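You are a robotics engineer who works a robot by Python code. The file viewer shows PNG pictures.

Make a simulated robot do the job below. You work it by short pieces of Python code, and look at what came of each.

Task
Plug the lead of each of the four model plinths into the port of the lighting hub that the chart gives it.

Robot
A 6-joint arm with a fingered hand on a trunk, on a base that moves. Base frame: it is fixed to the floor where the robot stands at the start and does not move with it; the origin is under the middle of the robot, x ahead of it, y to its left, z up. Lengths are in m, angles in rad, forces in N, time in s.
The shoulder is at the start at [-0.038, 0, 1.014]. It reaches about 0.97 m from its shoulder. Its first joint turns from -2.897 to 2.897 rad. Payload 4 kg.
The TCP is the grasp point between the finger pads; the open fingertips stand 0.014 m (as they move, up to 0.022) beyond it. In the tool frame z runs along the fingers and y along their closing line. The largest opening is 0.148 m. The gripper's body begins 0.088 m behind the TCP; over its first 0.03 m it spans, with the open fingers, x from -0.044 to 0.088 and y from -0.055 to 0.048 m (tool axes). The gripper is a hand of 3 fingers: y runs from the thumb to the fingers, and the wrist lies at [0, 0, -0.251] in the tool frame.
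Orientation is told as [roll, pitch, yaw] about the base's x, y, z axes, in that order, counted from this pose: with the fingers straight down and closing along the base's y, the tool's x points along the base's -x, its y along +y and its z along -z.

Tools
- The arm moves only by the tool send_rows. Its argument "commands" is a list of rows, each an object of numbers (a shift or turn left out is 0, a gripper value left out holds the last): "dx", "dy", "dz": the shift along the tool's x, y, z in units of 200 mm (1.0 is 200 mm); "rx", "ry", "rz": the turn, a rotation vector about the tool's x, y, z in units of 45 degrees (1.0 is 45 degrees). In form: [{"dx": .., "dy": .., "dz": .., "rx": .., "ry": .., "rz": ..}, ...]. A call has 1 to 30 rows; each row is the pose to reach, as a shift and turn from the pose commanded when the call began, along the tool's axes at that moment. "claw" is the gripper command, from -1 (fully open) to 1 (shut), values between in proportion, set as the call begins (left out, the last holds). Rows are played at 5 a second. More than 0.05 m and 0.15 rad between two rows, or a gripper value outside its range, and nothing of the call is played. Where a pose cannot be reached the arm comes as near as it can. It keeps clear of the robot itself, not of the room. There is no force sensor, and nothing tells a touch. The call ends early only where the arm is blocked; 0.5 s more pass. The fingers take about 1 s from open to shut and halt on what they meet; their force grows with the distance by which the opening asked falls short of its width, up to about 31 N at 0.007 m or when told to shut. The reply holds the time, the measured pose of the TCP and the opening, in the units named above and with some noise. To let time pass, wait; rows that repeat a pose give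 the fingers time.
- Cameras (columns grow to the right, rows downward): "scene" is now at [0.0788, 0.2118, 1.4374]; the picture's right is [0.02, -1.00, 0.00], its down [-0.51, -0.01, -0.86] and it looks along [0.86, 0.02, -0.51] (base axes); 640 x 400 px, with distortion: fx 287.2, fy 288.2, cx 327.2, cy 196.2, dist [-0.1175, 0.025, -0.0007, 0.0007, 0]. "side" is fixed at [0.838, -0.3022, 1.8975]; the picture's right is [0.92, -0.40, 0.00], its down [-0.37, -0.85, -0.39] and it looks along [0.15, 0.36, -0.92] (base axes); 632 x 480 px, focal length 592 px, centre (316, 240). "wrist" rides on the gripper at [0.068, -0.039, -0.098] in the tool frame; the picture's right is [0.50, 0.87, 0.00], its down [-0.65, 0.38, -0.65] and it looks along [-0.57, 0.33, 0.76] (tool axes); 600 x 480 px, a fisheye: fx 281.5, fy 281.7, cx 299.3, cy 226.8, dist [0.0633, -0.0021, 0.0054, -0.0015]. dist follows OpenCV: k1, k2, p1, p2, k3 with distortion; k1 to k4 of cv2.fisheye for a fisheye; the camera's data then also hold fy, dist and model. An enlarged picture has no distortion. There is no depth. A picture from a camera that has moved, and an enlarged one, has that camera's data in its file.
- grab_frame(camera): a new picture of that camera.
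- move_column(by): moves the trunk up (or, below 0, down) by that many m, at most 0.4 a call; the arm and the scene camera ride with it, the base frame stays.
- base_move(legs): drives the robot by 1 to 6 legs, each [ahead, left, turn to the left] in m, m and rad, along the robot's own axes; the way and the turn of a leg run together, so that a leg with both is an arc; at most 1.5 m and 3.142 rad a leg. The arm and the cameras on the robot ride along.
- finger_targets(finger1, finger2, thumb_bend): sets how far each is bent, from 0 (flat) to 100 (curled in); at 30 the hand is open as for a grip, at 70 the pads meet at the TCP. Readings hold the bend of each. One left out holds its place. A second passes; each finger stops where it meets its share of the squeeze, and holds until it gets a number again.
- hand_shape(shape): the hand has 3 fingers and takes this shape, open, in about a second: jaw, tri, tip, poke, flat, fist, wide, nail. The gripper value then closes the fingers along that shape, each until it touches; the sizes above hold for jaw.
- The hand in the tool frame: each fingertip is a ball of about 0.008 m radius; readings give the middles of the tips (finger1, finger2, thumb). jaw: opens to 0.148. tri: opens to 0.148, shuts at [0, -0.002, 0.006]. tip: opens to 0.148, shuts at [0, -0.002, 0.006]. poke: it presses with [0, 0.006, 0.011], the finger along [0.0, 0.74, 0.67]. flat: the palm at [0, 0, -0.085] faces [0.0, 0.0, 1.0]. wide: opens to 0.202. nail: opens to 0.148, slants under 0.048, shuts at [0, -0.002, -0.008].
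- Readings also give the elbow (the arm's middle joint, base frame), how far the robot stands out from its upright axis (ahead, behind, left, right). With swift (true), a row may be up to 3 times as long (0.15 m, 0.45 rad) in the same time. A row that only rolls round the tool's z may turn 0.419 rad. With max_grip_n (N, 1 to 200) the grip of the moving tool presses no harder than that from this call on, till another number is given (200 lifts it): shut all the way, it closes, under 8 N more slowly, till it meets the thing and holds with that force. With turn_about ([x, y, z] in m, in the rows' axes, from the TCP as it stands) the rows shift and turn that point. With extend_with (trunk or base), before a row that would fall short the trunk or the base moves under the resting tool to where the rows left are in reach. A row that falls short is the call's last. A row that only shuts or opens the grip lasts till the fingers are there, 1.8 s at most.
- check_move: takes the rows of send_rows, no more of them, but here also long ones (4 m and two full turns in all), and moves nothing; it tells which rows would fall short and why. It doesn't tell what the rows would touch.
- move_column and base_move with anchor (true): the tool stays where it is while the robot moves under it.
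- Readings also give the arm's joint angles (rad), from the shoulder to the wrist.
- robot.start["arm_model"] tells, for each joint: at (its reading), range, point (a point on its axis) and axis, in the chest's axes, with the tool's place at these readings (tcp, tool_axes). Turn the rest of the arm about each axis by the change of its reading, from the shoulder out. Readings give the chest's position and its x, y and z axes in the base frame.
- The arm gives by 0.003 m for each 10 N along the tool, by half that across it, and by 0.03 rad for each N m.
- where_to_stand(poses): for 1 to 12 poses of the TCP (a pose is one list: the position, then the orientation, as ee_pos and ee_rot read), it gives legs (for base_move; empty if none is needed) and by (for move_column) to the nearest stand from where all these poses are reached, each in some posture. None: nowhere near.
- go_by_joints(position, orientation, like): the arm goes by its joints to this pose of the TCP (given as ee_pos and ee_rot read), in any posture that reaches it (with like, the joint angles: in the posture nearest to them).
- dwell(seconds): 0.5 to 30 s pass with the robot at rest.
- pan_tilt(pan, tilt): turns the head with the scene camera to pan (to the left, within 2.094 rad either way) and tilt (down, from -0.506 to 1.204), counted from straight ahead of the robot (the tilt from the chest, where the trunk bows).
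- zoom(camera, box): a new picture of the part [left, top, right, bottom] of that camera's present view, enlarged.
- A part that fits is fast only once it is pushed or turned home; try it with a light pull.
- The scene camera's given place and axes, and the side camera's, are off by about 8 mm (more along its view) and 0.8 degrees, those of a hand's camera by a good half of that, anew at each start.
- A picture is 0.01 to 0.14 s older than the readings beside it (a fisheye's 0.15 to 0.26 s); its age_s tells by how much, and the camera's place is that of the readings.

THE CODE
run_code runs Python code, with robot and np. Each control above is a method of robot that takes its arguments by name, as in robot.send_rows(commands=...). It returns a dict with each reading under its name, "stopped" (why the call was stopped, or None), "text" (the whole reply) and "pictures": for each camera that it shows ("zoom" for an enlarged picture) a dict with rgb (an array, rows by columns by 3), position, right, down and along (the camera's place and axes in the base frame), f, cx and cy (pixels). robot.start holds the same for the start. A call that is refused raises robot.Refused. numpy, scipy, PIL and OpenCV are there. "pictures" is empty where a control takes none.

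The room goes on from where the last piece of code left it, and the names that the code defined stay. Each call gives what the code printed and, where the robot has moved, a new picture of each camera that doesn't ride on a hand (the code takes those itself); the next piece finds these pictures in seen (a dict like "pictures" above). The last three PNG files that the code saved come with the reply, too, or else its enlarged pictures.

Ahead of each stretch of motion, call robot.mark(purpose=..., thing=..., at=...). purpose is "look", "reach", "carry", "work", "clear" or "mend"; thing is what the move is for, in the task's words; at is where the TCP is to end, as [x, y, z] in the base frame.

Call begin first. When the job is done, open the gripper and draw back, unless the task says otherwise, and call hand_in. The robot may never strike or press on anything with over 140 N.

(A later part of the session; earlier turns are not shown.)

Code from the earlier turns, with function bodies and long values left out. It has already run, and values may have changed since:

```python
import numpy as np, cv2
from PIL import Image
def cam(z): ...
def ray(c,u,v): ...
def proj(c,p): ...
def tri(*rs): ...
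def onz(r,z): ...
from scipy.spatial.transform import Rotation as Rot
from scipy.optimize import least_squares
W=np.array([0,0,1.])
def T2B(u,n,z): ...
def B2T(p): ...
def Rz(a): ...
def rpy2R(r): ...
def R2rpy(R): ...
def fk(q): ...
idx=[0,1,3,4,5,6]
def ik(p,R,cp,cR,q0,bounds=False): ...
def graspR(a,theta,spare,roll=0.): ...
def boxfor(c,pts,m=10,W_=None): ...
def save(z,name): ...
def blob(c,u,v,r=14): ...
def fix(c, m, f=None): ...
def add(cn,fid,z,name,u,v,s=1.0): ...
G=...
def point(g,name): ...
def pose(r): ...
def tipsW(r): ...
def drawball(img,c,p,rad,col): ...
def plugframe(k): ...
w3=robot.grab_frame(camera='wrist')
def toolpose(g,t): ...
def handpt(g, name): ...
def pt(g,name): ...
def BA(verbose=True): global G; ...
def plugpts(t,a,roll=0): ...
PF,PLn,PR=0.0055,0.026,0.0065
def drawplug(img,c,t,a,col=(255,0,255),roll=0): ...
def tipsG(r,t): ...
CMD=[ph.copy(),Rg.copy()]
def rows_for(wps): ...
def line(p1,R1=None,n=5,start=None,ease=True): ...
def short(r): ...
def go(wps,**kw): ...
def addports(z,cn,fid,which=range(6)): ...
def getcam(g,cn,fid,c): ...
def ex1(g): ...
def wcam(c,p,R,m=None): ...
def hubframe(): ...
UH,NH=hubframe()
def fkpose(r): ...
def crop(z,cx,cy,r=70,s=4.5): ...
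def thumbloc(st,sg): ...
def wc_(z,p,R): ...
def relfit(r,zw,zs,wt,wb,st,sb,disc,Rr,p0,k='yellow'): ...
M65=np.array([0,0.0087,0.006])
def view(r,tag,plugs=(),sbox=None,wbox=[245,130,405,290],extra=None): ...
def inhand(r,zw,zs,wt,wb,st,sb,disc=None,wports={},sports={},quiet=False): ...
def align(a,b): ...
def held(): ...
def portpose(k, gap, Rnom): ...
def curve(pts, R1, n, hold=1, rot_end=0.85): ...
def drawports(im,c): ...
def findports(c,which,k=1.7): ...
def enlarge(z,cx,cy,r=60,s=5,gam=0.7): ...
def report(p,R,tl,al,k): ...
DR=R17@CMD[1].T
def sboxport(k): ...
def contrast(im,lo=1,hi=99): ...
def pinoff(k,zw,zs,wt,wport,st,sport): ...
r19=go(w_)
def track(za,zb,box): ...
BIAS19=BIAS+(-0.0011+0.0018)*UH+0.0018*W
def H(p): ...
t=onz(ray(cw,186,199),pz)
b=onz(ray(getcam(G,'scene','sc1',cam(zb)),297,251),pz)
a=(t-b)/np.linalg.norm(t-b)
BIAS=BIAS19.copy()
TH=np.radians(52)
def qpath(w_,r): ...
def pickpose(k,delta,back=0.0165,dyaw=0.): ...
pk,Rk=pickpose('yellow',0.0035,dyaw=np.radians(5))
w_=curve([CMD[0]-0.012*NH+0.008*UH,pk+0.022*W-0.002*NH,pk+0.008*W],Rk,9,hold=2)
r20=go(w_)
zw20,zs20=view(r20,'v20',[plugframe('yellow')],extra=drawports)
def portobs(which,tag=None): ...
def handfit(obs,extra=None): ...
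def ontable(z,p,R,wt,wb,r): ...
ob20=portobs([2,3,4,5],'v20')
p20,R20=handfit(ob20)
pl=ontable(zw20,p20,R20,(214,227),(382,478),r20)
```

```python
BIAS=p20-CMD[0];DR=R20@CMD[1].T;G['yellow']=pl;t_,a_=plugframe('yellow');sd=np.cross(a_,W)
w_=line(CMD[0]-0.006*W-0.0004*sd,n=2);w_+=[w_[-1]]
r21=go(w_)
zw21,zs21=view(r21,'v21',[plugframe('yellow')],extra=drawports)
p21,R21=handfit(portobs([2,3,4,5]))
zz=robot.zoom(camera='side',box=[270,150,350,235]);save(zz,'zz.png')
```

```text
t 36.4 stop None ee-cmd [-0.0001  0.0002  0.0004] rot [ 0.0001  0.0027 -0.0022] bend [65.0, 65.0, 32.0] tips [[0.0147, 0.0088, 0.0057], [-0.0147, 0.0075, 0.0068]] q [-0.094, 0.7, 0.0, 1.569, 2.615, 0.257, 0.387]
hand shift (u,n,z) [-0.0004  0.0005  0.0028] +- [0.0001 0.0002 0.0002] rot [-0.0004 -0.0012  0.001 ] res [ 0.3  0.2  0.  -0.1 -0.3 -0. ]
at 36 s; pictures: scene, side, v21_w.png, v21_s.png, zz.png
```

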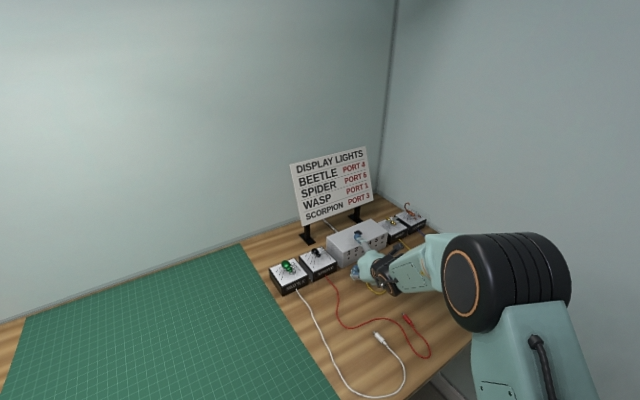

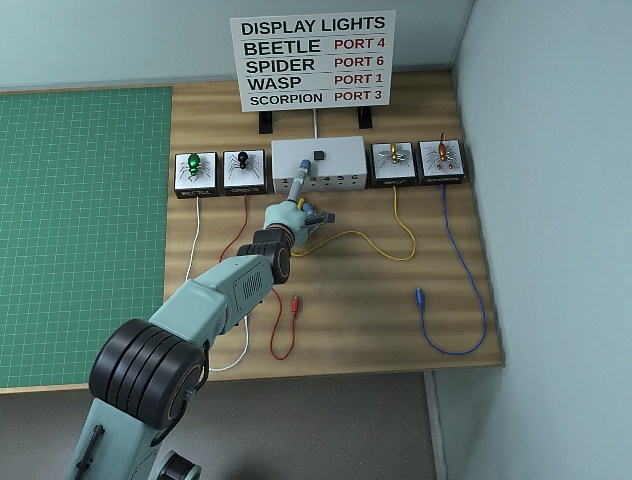

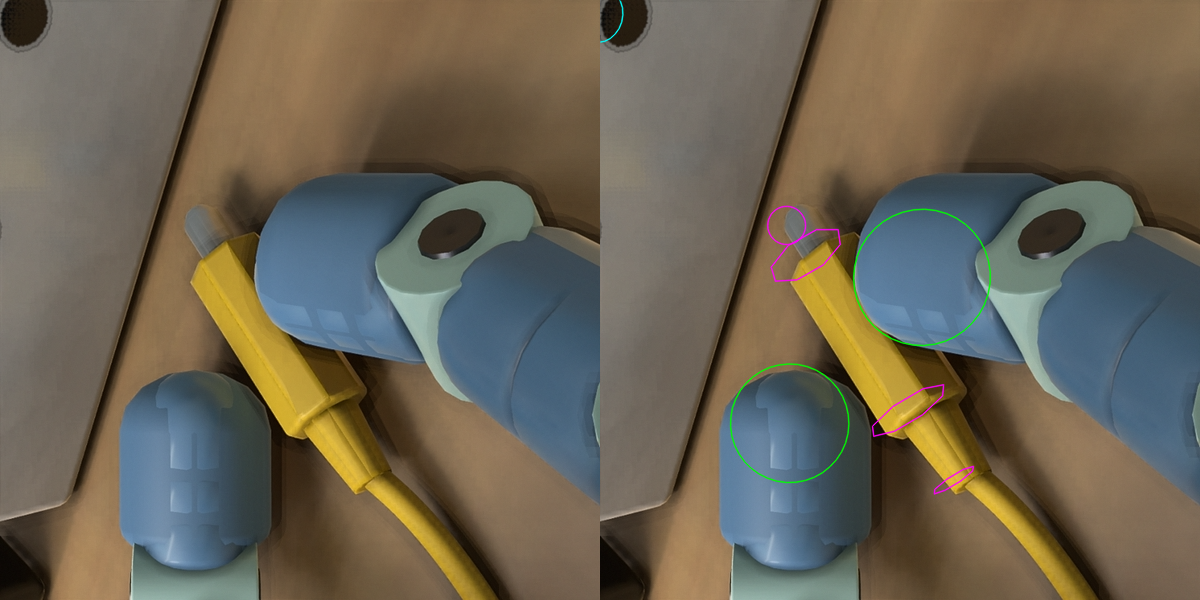

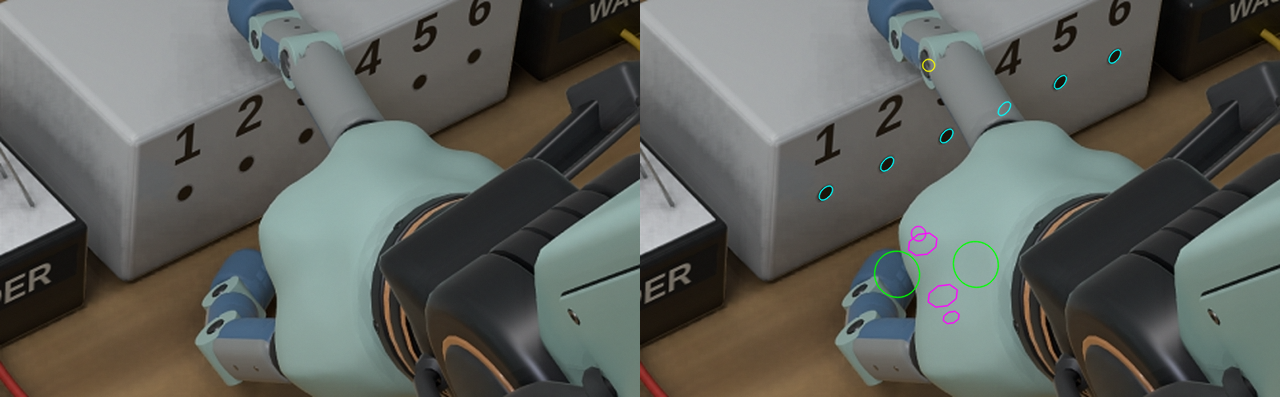

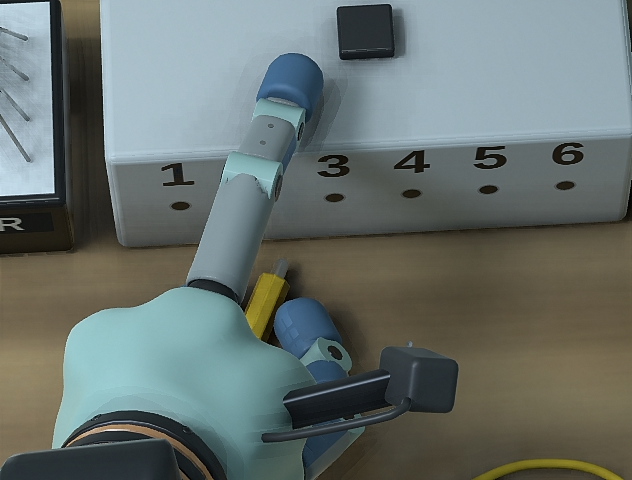

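```python
r22=robot.dwell(seconds=0.5);short(r22)
p22,R22=handfit(portobs([2,3,4,5]))
zw22,zs22=view(r22,'v22',[plugframe('yellow')],extra=drawports)
print(track(zs21,zs22,(255,190,300,280)))
```

```text
t 36.9 stop None ee-cmd [-0.0001  0.0001  0.0004] rot [-0.0012  0.0012 -0.0022] bend [65.0, 65.0, 32.0] tips [[0.0147, 0.0088, 0.0057], [-0.0147, 0.0075, 0.0068]] q [-0.094, 0.7, 0.0, 1.569, 2.615, 0.257, 0.387]
hand shift (u,n,z) [-0.0006  0.0006  0.0013] +- [0.0001 0.0002 0.0002] rot [-0.0003 -0.0011  0.0008] res [ 0.2  0.   0.   0.  -0.2 -0.1]
[0.2715 0.3227]
at 37 s; pictures: scene, side, v22_w.png, v22_s.png
```

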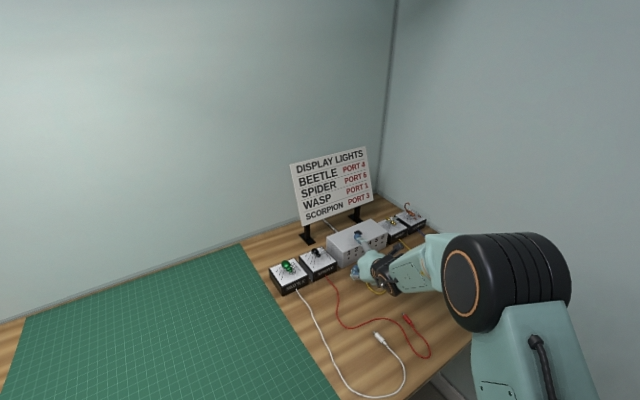

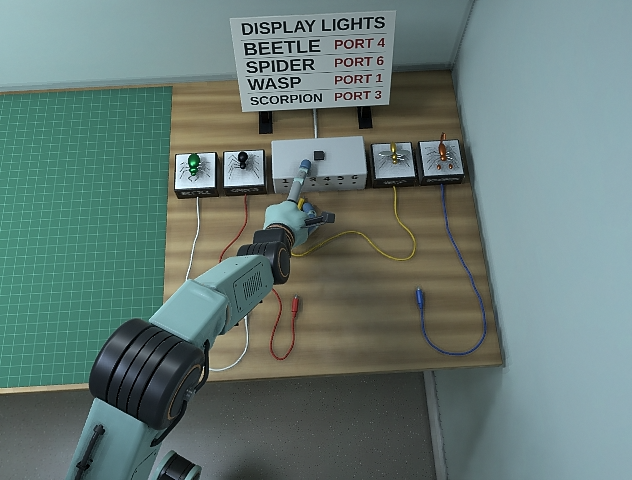

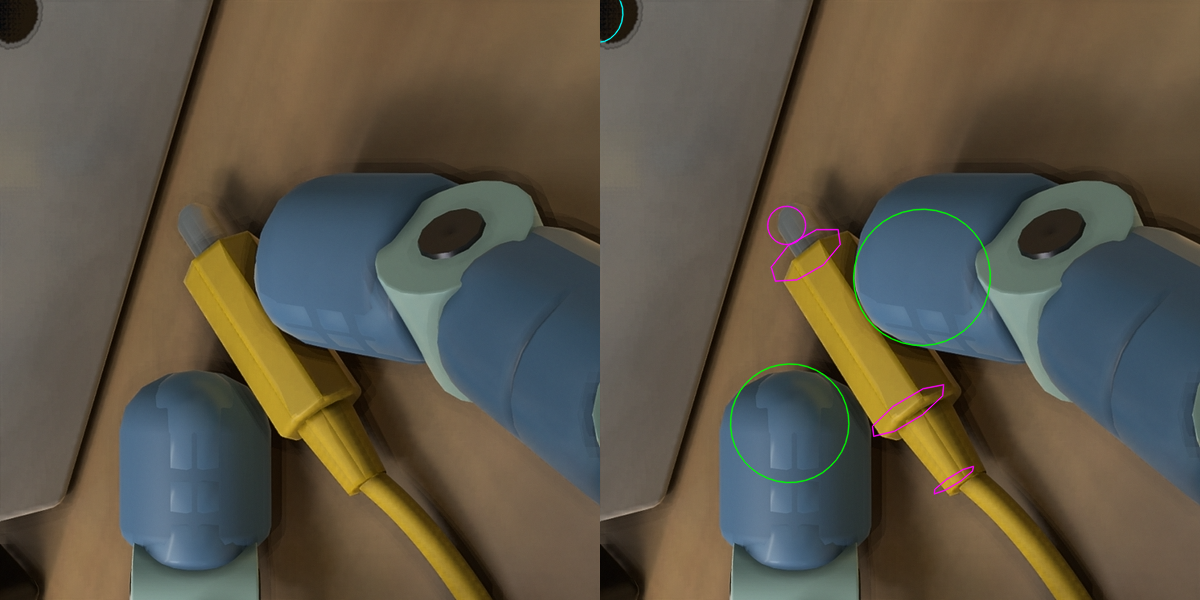

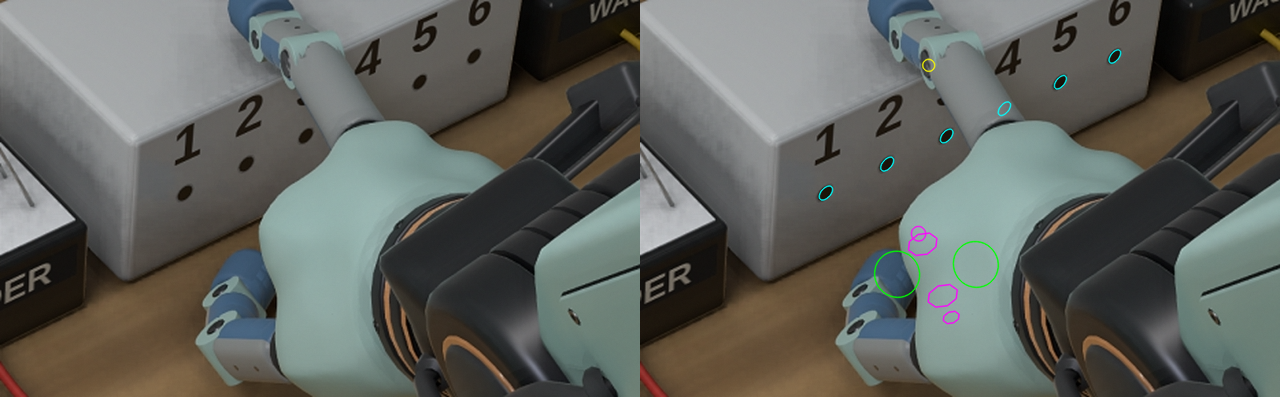

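```python
BIAS=p22-CMD[0];DR=R22@CMD[1].T
pl=ontable(zw22,p22,R22,(197,223),(367,484),r22);G['yellow']=pl
r23=go(line(CMD[0]-0.0014*W+0.0004*sd,n=1))
r24=robot.finger_targets(finger1=70,finger2=70);short(r24)
p24,R24=handfit(portobs([2,3,4,5]))
zw24,zs24=view(r24,'v24',[plugframe('yellow')],extra=drawports)
```

```text
plug [-0.0347 -0.0125  0.8049] len 0.04284451251073816 yaw to hand -4.8
    ball: right 0.0142 fwd -0.0160 up 0.0050
    ball: right -0.0153 fwd -0.0168 up 0.0053
    ball: right -0.0005 fwd -0.0169 up 0.0049
t 37.4 stop None ee-cmd [-0.0009 -0.0003  0.0017] rot [-0.0012  0.0012 -0.0022] bend [65.0, 65.0, 32.0] tips [[0.0147, 0.0088, 0.0057], [-0.0147, 0.0075, 0.0068]] q [-0.093, 0.703, 0.0, 1.566, 2.606, 0.257, 0.394]
t 38.7 stop None ee-cmd [-0.0009 -0.0003  0.0019] rot [-0.0012  0.0012 -0.0022] bend [66.0, 67.0, 32.0] tips [[0.0126, 0.0061, 0.0073], [-0.0127, 0.0056, 0.0071]] q [-0.093, 0.703, 0.0, 1.566, 2.606, 0.257, 0.393]
hand shift (u,n,z) [0.001  0.0004 0.0003] +- [0.0001 0.0002 0.0002] rot [-0.0001 -0.0004  0.0003] res [ 0.1  0.   0.   0.  -0.1 -0. ]
at 39 s; pictures: scene, side, v24_w.png, v24_s.png
```

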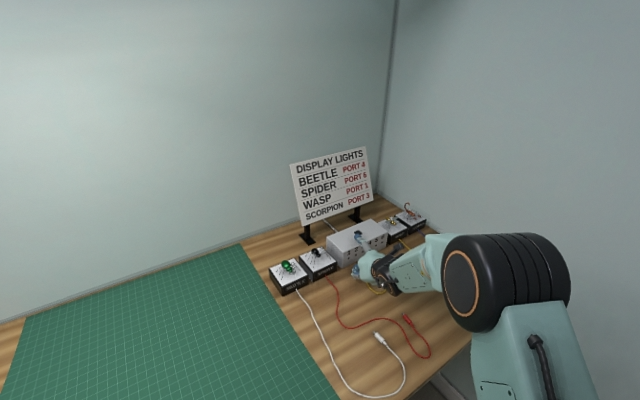

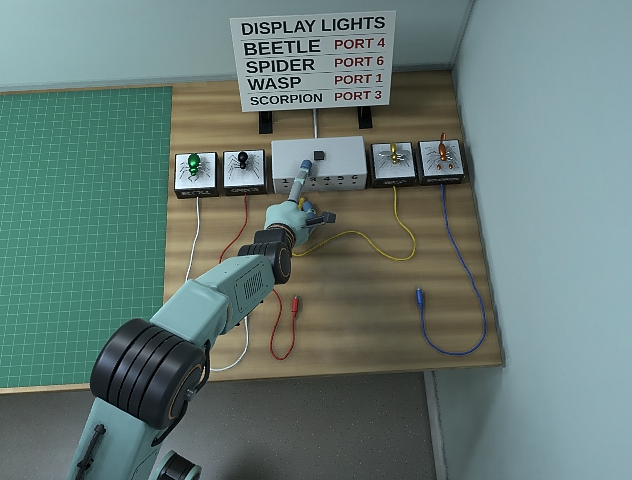

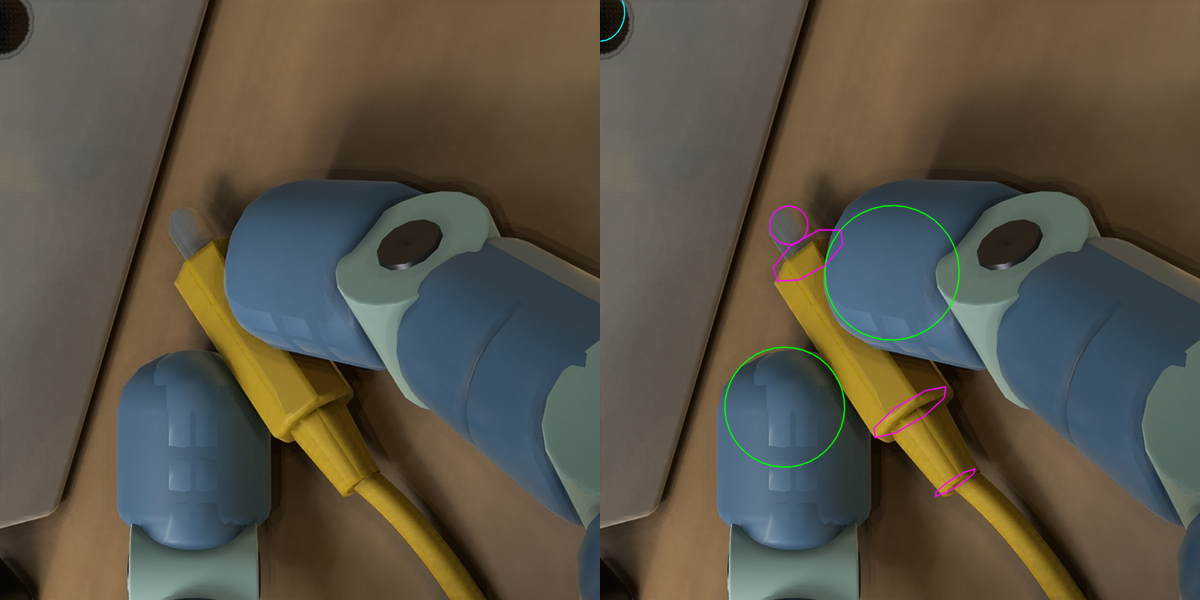

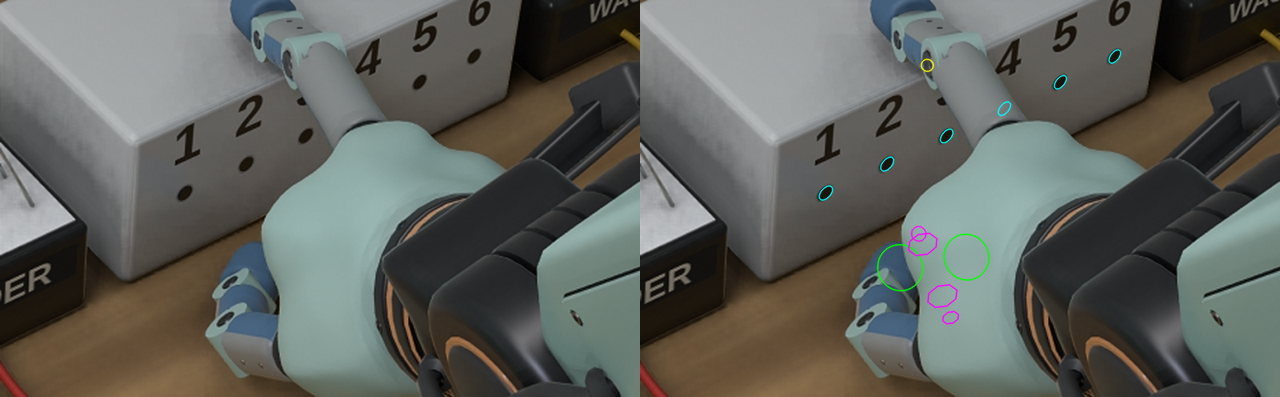

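```python
BIAS=p24-CMD[0];DR=R24@CMD[1].T
rf=robot.finger_targets(finger1=65,finger2=65);short(rf)
r25=go(line(CMD[0]-0.0019*W,n=1))
r26=robot.finger_targets(finger1=70,finger2=70);short(r26)
p26,R26=handfit(portobs([2,3,4,5]))
zw26,zs26=view(r26,'v26',[plugframe('yellow')],extra=drawports)
```

```text
t 40.0 stop None ee-cmd [-0.0009 -0.0003  0.0018] rot [-0.0012  0.0012 -0.0022] bend [64.0, 64.0, 32.0] tips [[0.0162, 0.0094, 0.0072], [-0.0158, 0.0087, 0.0066]] q [-0.093, 0.703, 0.0, 1.566, 2.606, 0.257, 0.393]
t 40.5 stop None ee-cmd [0.0008 0.0003 0.0013] rot [ 0.0001  0.0027 -0.0022] bend [65.0, 65.0, 32.0] tips [[0.015, 0.0089, 0.0062], [-0.0154, 0.0085, 0.0062]] q [-0.093, 0.707, 0.0, 1.564, 2.613, 0.26, 0.387]
t 41.7 stop None ee-cmd [0.001  0.0003 0.0008] rot [-0.0012  0.0012 -0.0022] bend [66.0, 66.0, 32.0] tips [[0.0112, 0.007, 0.0074], [-0.0112, 0.0068, 0.007]] q [-0.093, 0.709, 0.0, 1.56, 2.608, 0.257, 0.393]
hand shift (u,n,z) [ 0.0006  0.0007 -0.0002] +- [0.0001 0.0002 0.0002] rot [-0.0001 -0.0003  0.0002] res [ 0.  -0.1  0.1  0.1 -0.1 -0. ]
at 42 s; pictures: scene, side, v26_w.png, v26_s.png
```

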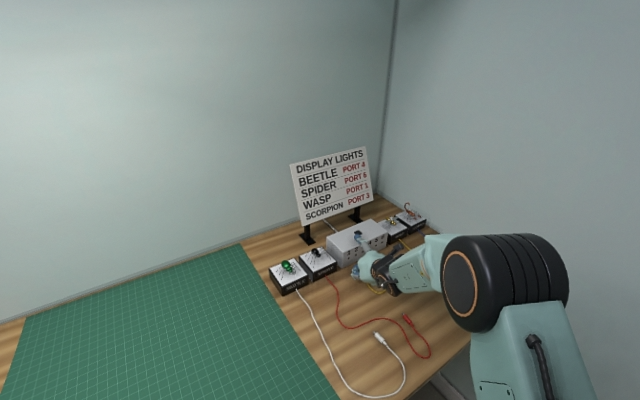

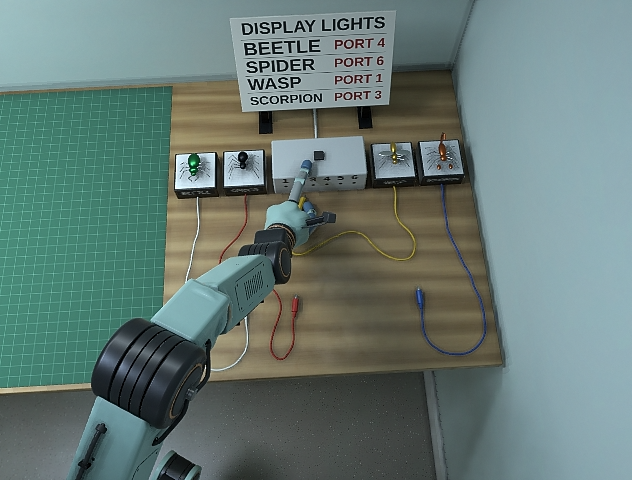

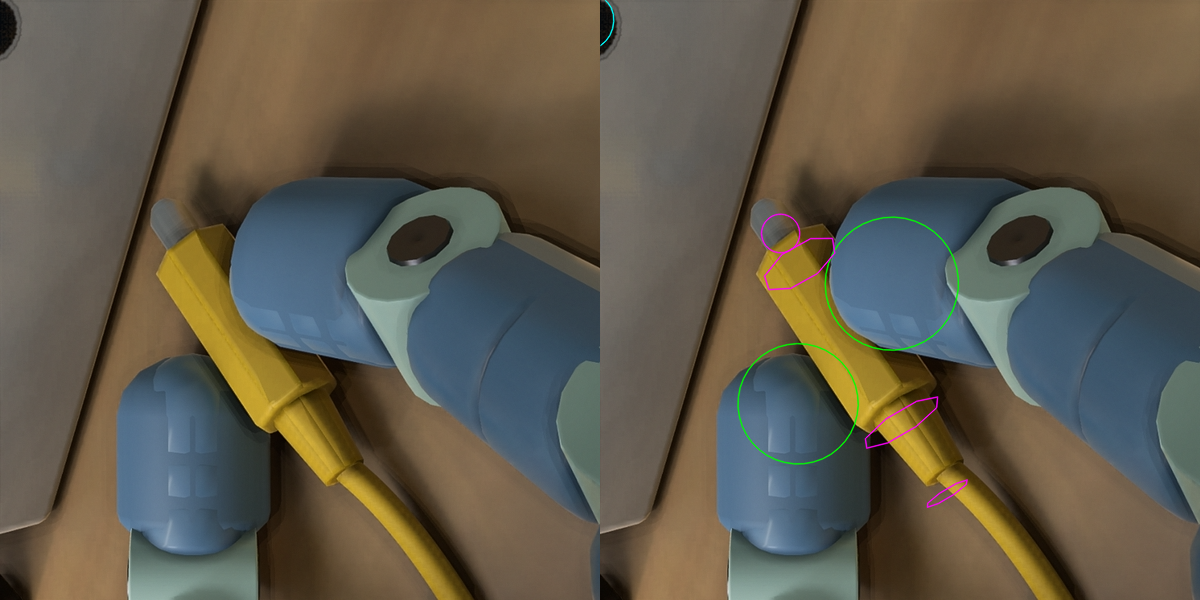

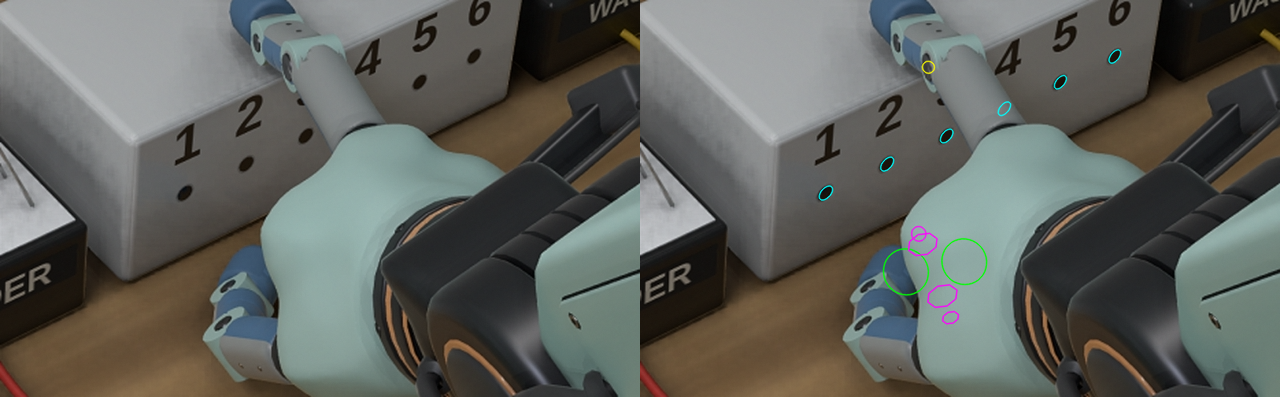

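```python
BIAS=p26-CMD[0];DR=R26@CMD[1].T
w_=line(CMD[0]+0.008*W,n=2,ease=False)
w_+=line(w_[-1][0]+0.006*W-0.012*NH-0.004*UH,n=3,start=w_[-1]);w_+=[w_[-1]]
r27=go(w_)
zw27,zs27=view(r27,'v27',[],extra=drawports)
```

```text
t 42.9 stop None ee-cmd [-0.0012 -0.     -0.0003] rot [-0.0012  0.0012 -0.0022] bend [66.0, 66.0, 32.0] tips [[0.0112, 0.007, 0.0074], [-0.0122, 0.0061, 0.0071]] q [-0.089, 0.658, 0.0, 1.623, 2.623, 0.269, 0.374]
at 43 s; pictures: scene, side, v27_w.png, v27_s.png
```

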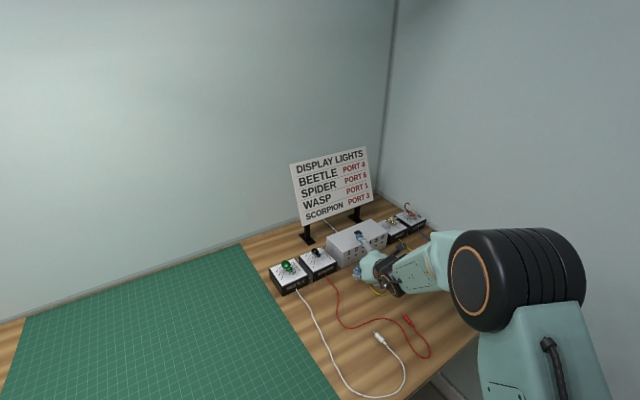

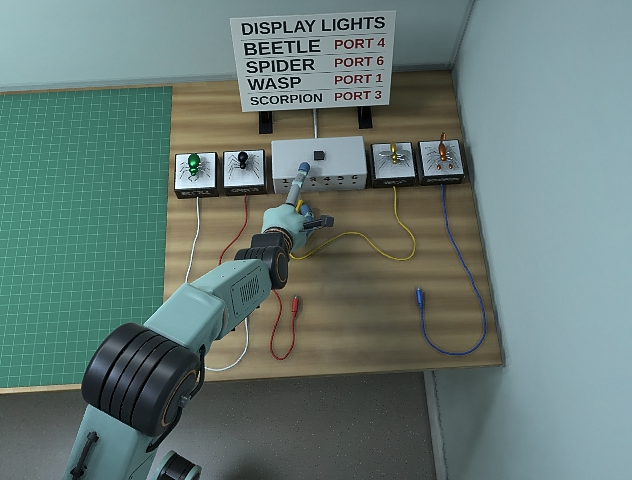

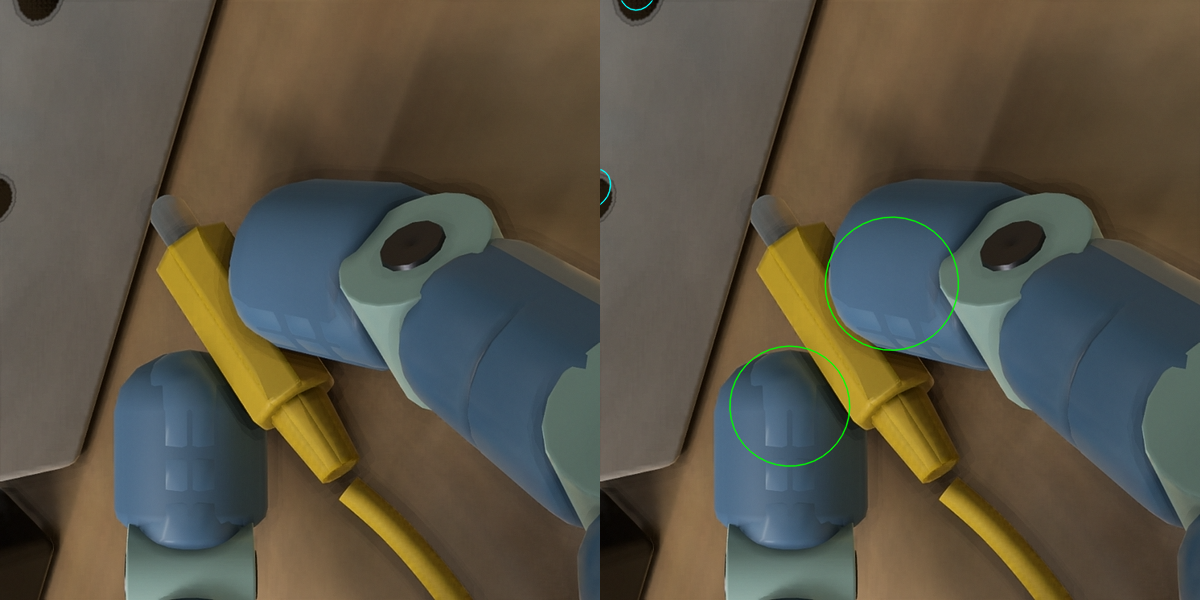

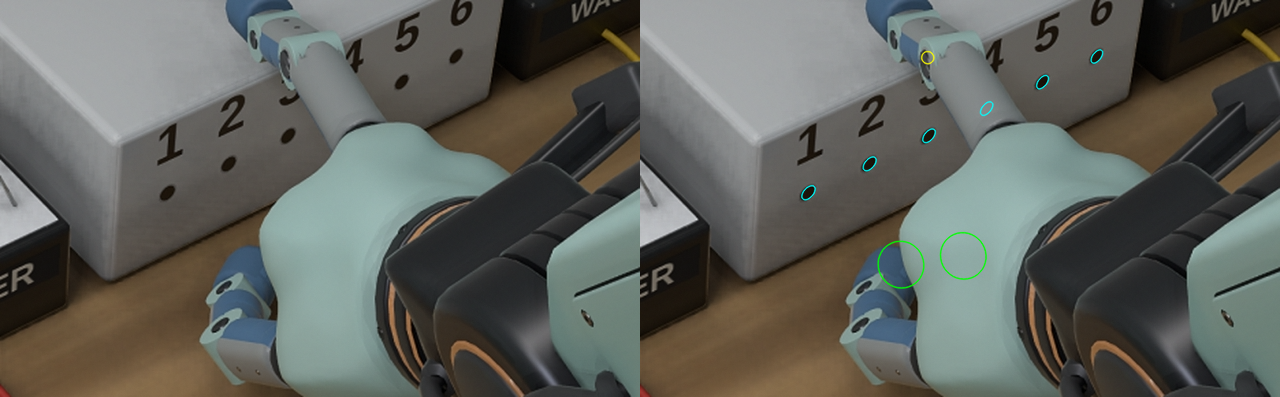

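```python
r28=go([tuple(CMD)]*3,max_grip_n=16)
zw28,zs28=view(r28,'v28',[],extra=drawports)
print(track(zw27,zw28,(150,190,230,280)),track(zw27,zw28,(270,390,360,460)),track(zw27,zw28,(370,210,460,280)),track(zw27,zw28,(115,350,200,500)))
```

```text
t 43.9 stop None ee-cmd [-0.001   0.0003 -0.0002] rot [-0.0012  0.0012 -0.0022] bend [70.0, 70.0, 32.0] tips [[0.0065, 0.0029, 0.0065], [-0.0069, 0.004, 0.0068]] q [-0.089, 0.658, 0.0, 1.621, 2.621, 0.269, 0.377]
[122.3644 224.1072] [15.3054 39.1535] [-60.4474  23.7419] [  78.588  -154.3261]
at 44 s; pictures: scene, side, v28_w.png, v28_s.png
```

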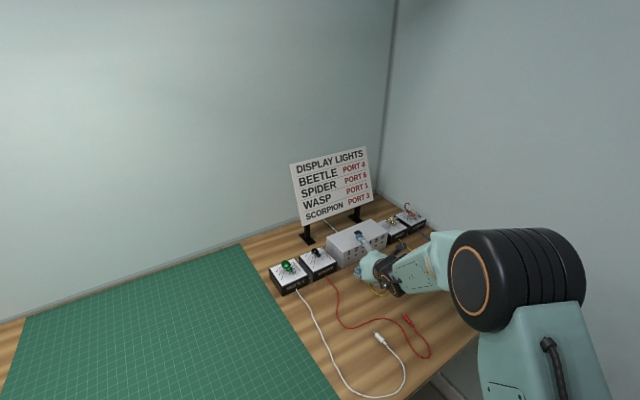

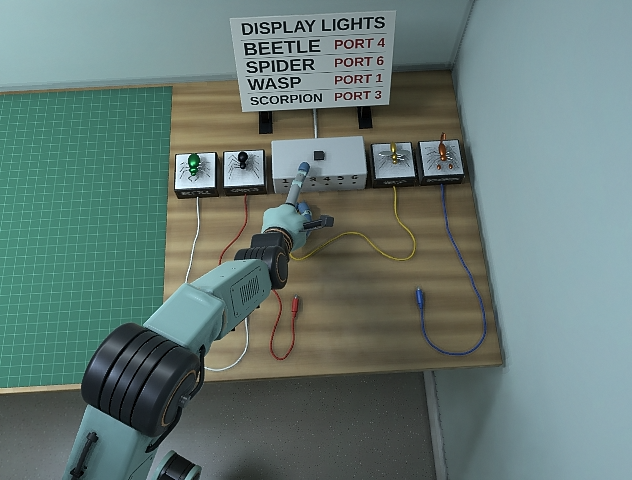

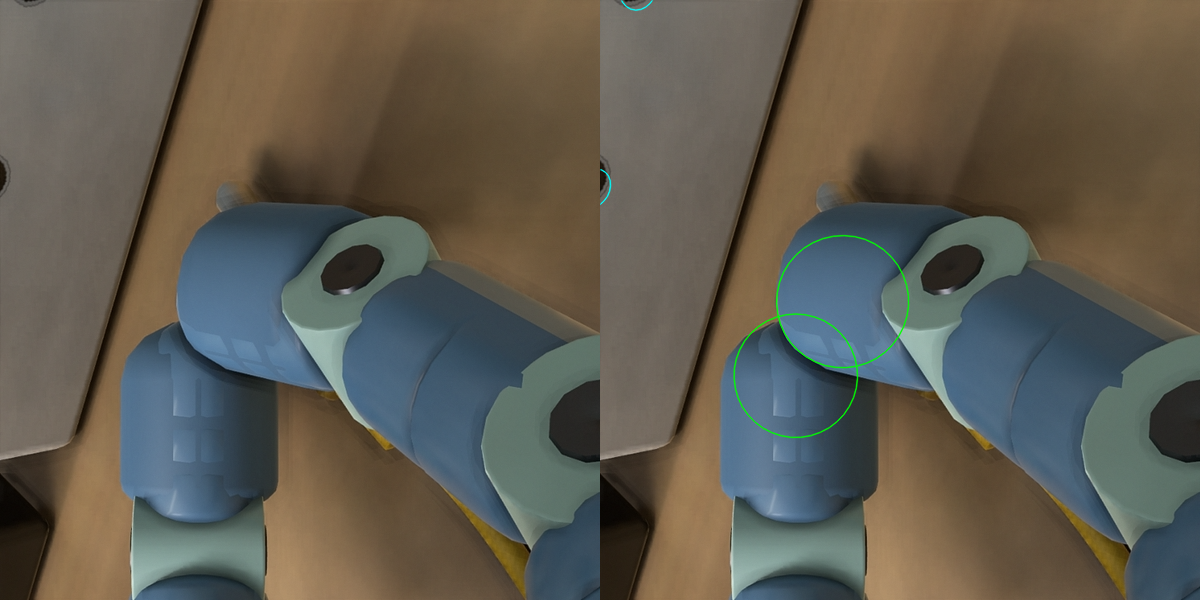

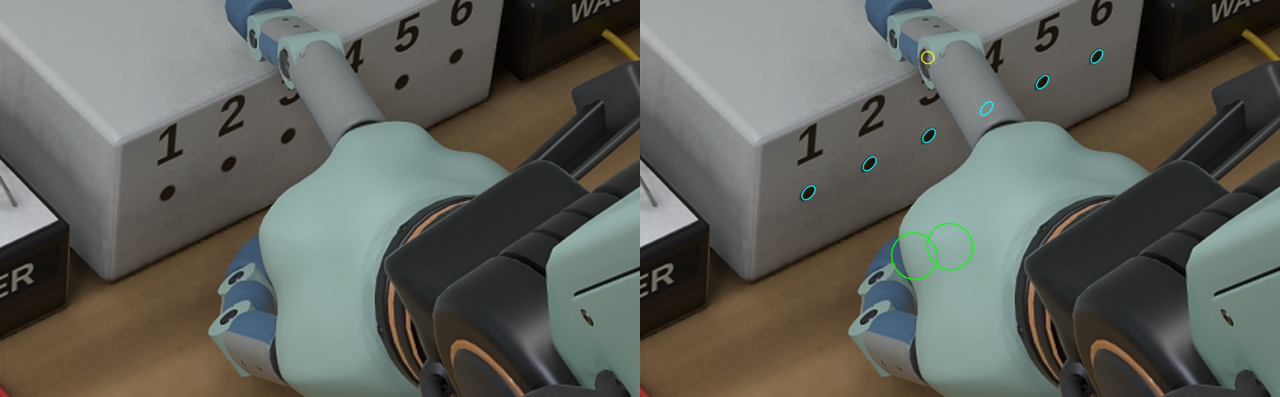

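```python
robot.mark(purpose='mend',thing='plug of the wasp lead (yellow), slipped at the firmer squeeze',at=[float(x) for x in CMD[0]-0.014*W])
r29=robot.finger_targets(finger1=65,finger2=65);short(r29)
p29,R29=handfit(portobs([2,3,4,5]))
BIAS=p29-CMD[0];DR=R29@CMD[1].T
zw29,zs29=view(r29,'v29',[],extra=drawports)
zz=robot.zoom(camera='side',box=[270,165,340,235]);save(zz,'zz.png')
```

```text
t 44.8 stop None ee-cmd [-0.001   0.0003 -0.0002] rot [-0.0012  0.0012 -0.0022] bend [65.0, 65.0, 32.0] tips [[0.0146, 0.0075, 0.0058], [-0.0152, 0.0086, 0.006]] q [-0.089, 0.658, 0.0, 1.621, 2.621, 0.269, 0.377]
hand shift (u,n,z) [-0.0012 -0.0003 -0.0011] +- [0.0001 0.0003 0.0003] rot [ 0.0002  0.0007 -0.0003] res [-0.1  0.1 -0.1 -0.3  0.1  0.2]
at 45 s; pictures: scene, side, v29_w.png, v29_s.png, zz.png
```

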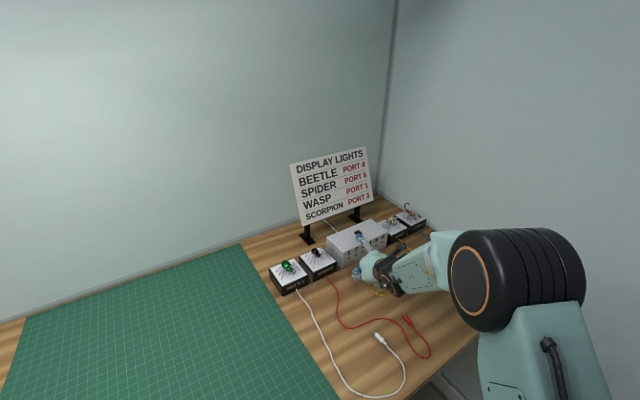

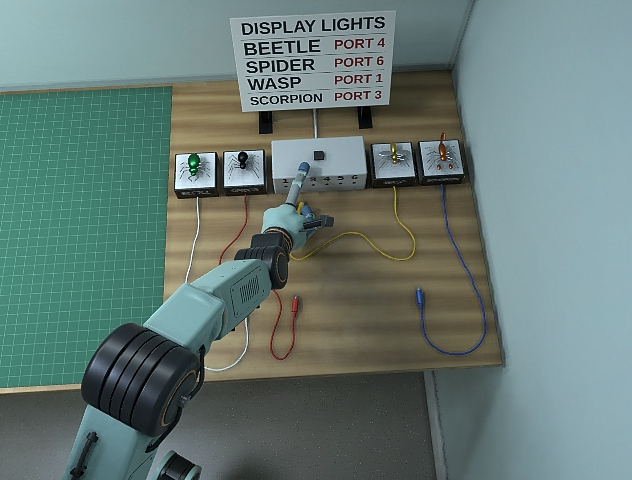

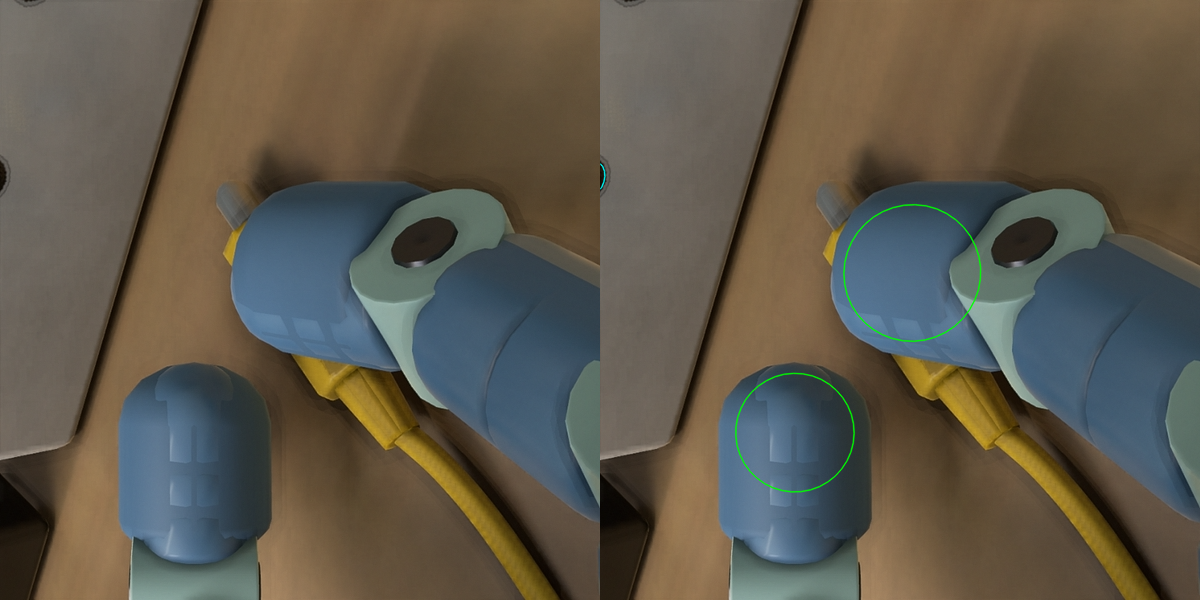

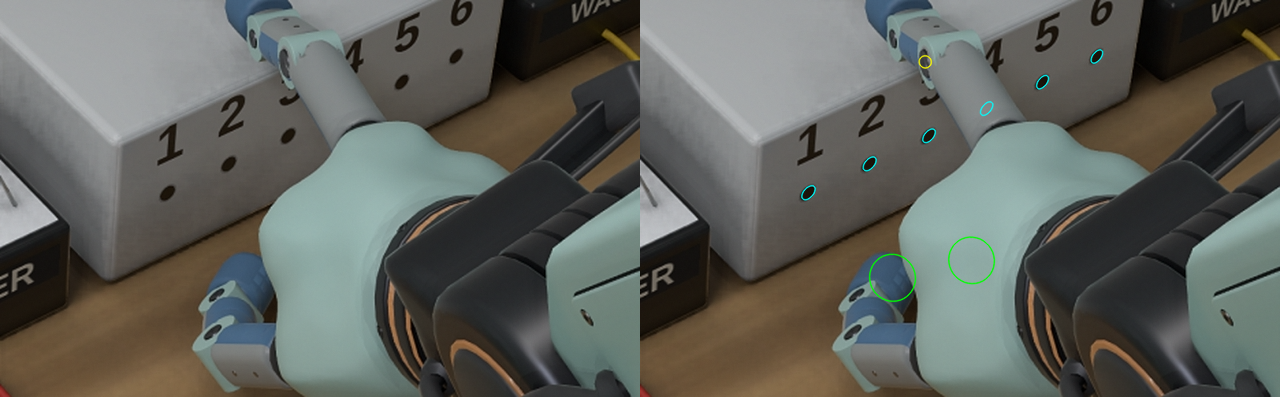

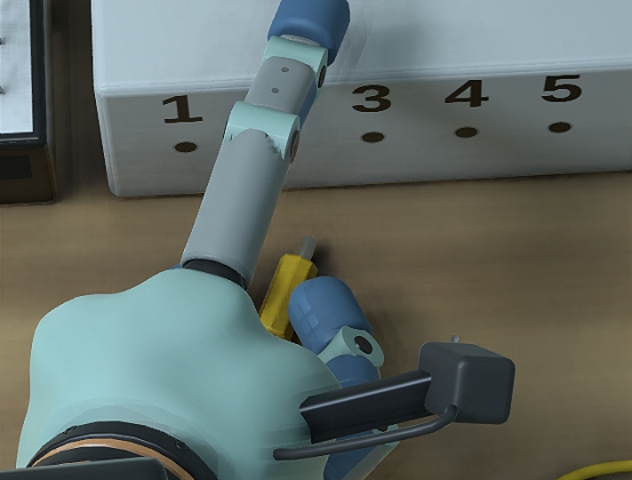

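```python
print('good grip height',(p26+R26@M65)[2]-G['pz'][0])
G['yellow']=ontable(zw29,p29,R29,(234,200),(403,437),r29)
BIAS=BIAS+0.0012*UH+0.0003*NH+0.0011*W
t_,a_=plugframe('yellow');Rt=DR@CMD[1]
pk=t_-(PF+0.0165)*a_+0.0018*W-Rt@M65-BIAS;print((pk-CMD[0])@np.c_[UH,NH,W])
w_=line(pk,n=3);w_+=[w_[-1]]*2
r30=go(w_,max_grip_n=6)
p30,R30=handfit(portobs([2,3,4,5]));BIAS=p30-CMD[0];DR=R30@CMD[1].T
def ballrel(k):
    t_,a_=plugframe(k);d=CMD[0]+BIAS+DR@CMD[1]@M65-(t_-PF*a_);print('pinch: right %.4f fwd %.4f up %.4f'%(d@np.cross(a_,W),d@a_,d[2]))
ballrel('yellow')
zw30,zs30=view(r30,'v30',[plugframe('yellow')],extra=drawports)
```

```text
good grip height 0.0016685619691322318
plug [-0.0357 -0.0209  0.8049] len 0.042672287607101435 yaw to hand -3.3
    ball: right 0.0124 fwd -0.0191 up 0.0156
    ball: right -0.0173 fwd -0.0213 up 0.0146
    ball: right -0.0022 fwd -0.0205 up 0.0145
[ 0.0023  0.0026 -0.0138]
t 46.3 stop None ee-cmd [-0.0008 -0.0003  0.0014] rot [ 0.0019 -0.0013 -0.0012] bend [65.0, 65.0, 32.0] tips [[0.0151, 0.008, 0.0066], [-0.015, 0.0084, 0.0053]] q [-0.087, 0.689, 0.0, 1.606, 2.641, 0.283, 0.354]
hand shift (u,n,z) [-0.0012 -0.0011 -0.0004] +- [0.0001 0.0003 0.0002] rot [-0.0002 -0.0007  0.0002] res [ 0.  -0.2  0.2  0.4 -0.2 -0.2]
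pinch: right -0.0006 fwd -0.0180 up 0.0014
at 46 s; pictures: scene, side, v30_w.png, v30_s.png
```

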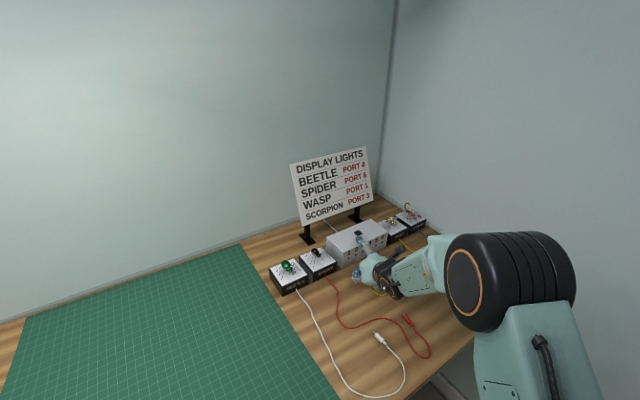

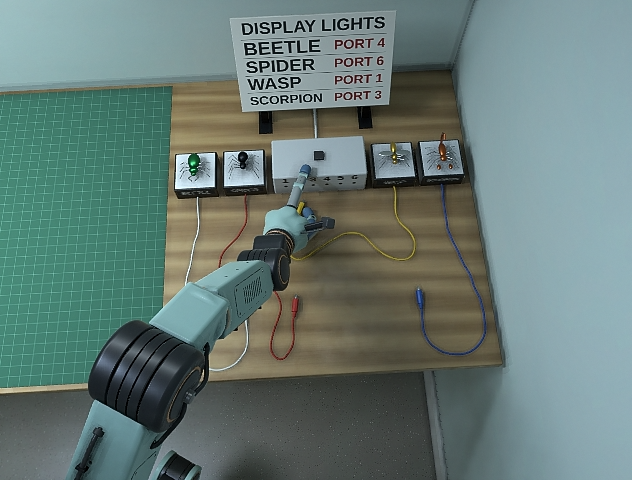

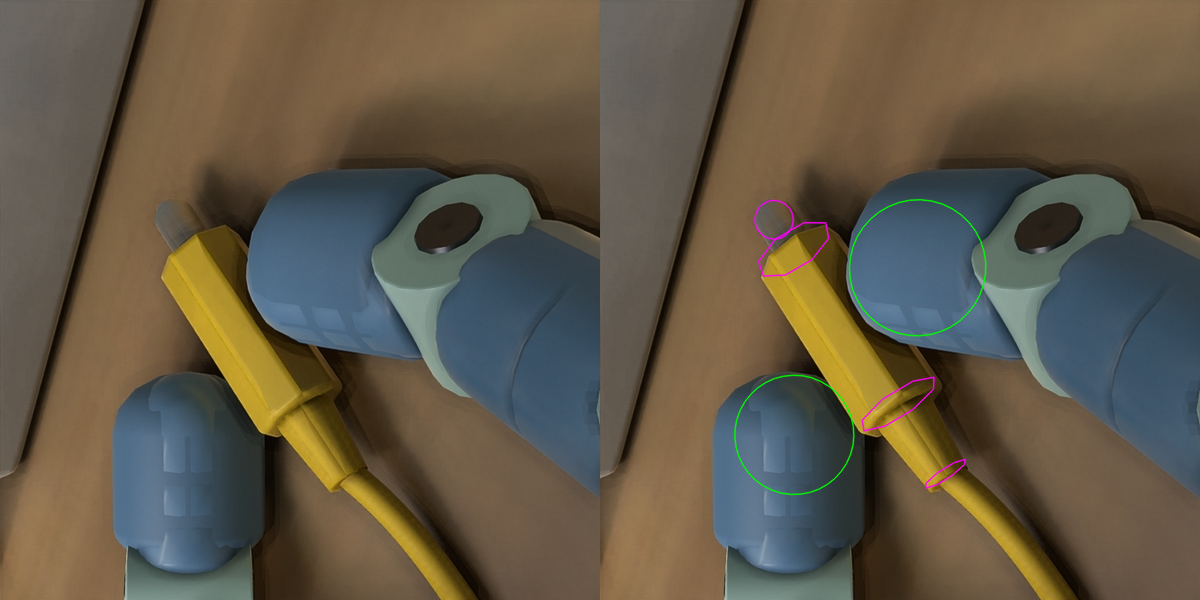

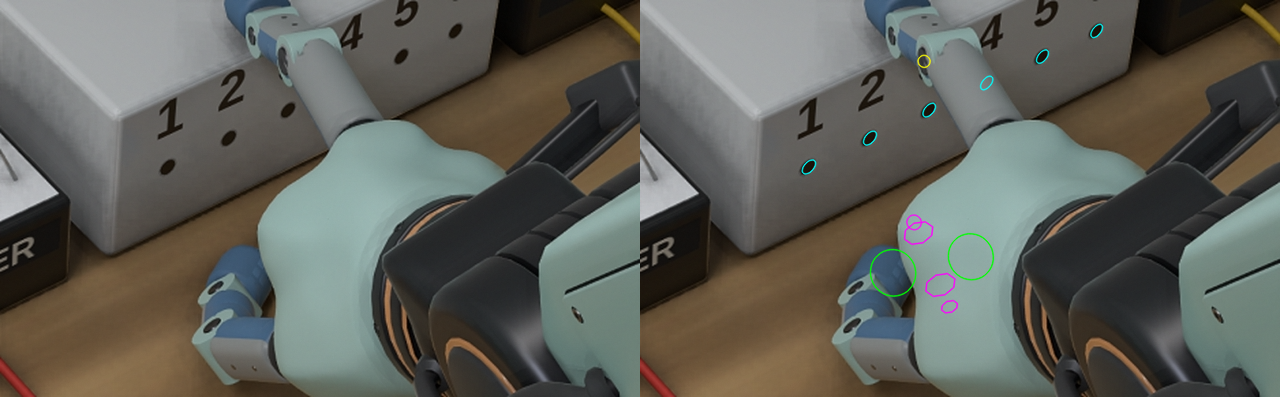

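```python
r31=robot.finger_targets(finger1=70,finger2=70);short(r31)
zw31=robot.zoom(camera='wrist',box=[245,130,405,290])
w_=line(CMD[0]+0.012*W,n=3,ease=False)
r32=go(w_)
zw32=robot.zoom(camera='wrist',box=[245,130,405,290])
Image.fromarray(np.hstack([cam(zw31)['rgb'],cam(zw32)['rgb']])).save('o.png')
zz=robot.zoom(camera='side',box=[270,165,340,235]);save(zz,'zz.png')
```

```text
t 47.6 stop None ee-cmd [-0.0002  0.0001 -0.001 ] rot [-0.0019  0.0018 -0.0002] bend [66.0, 66.0, 32.0] tips [[0.0127, 0.0061, 0.006], [-0.0131, 0.0069, 0.0068]] q [-0.087, 0.691, 0.0, 1.606, 2.641, 0.283, 0.354]
t 48.7 stop None ee-cmd [ 0.0005 -0.0001  0.0001] rot [-0.0032  0.0003 -0.0002] bend [66.0, 66.0, 32.0] tips [[0.0129, 0.0052, 0.0072], [-0.0115, 0.0061, 0.0078]] q [-0.089, 0.67, 0.0, 1.607, 2.609, 0.265, 0.387]
at 49 s; pictures: scene, side, o.png, zz.png
```

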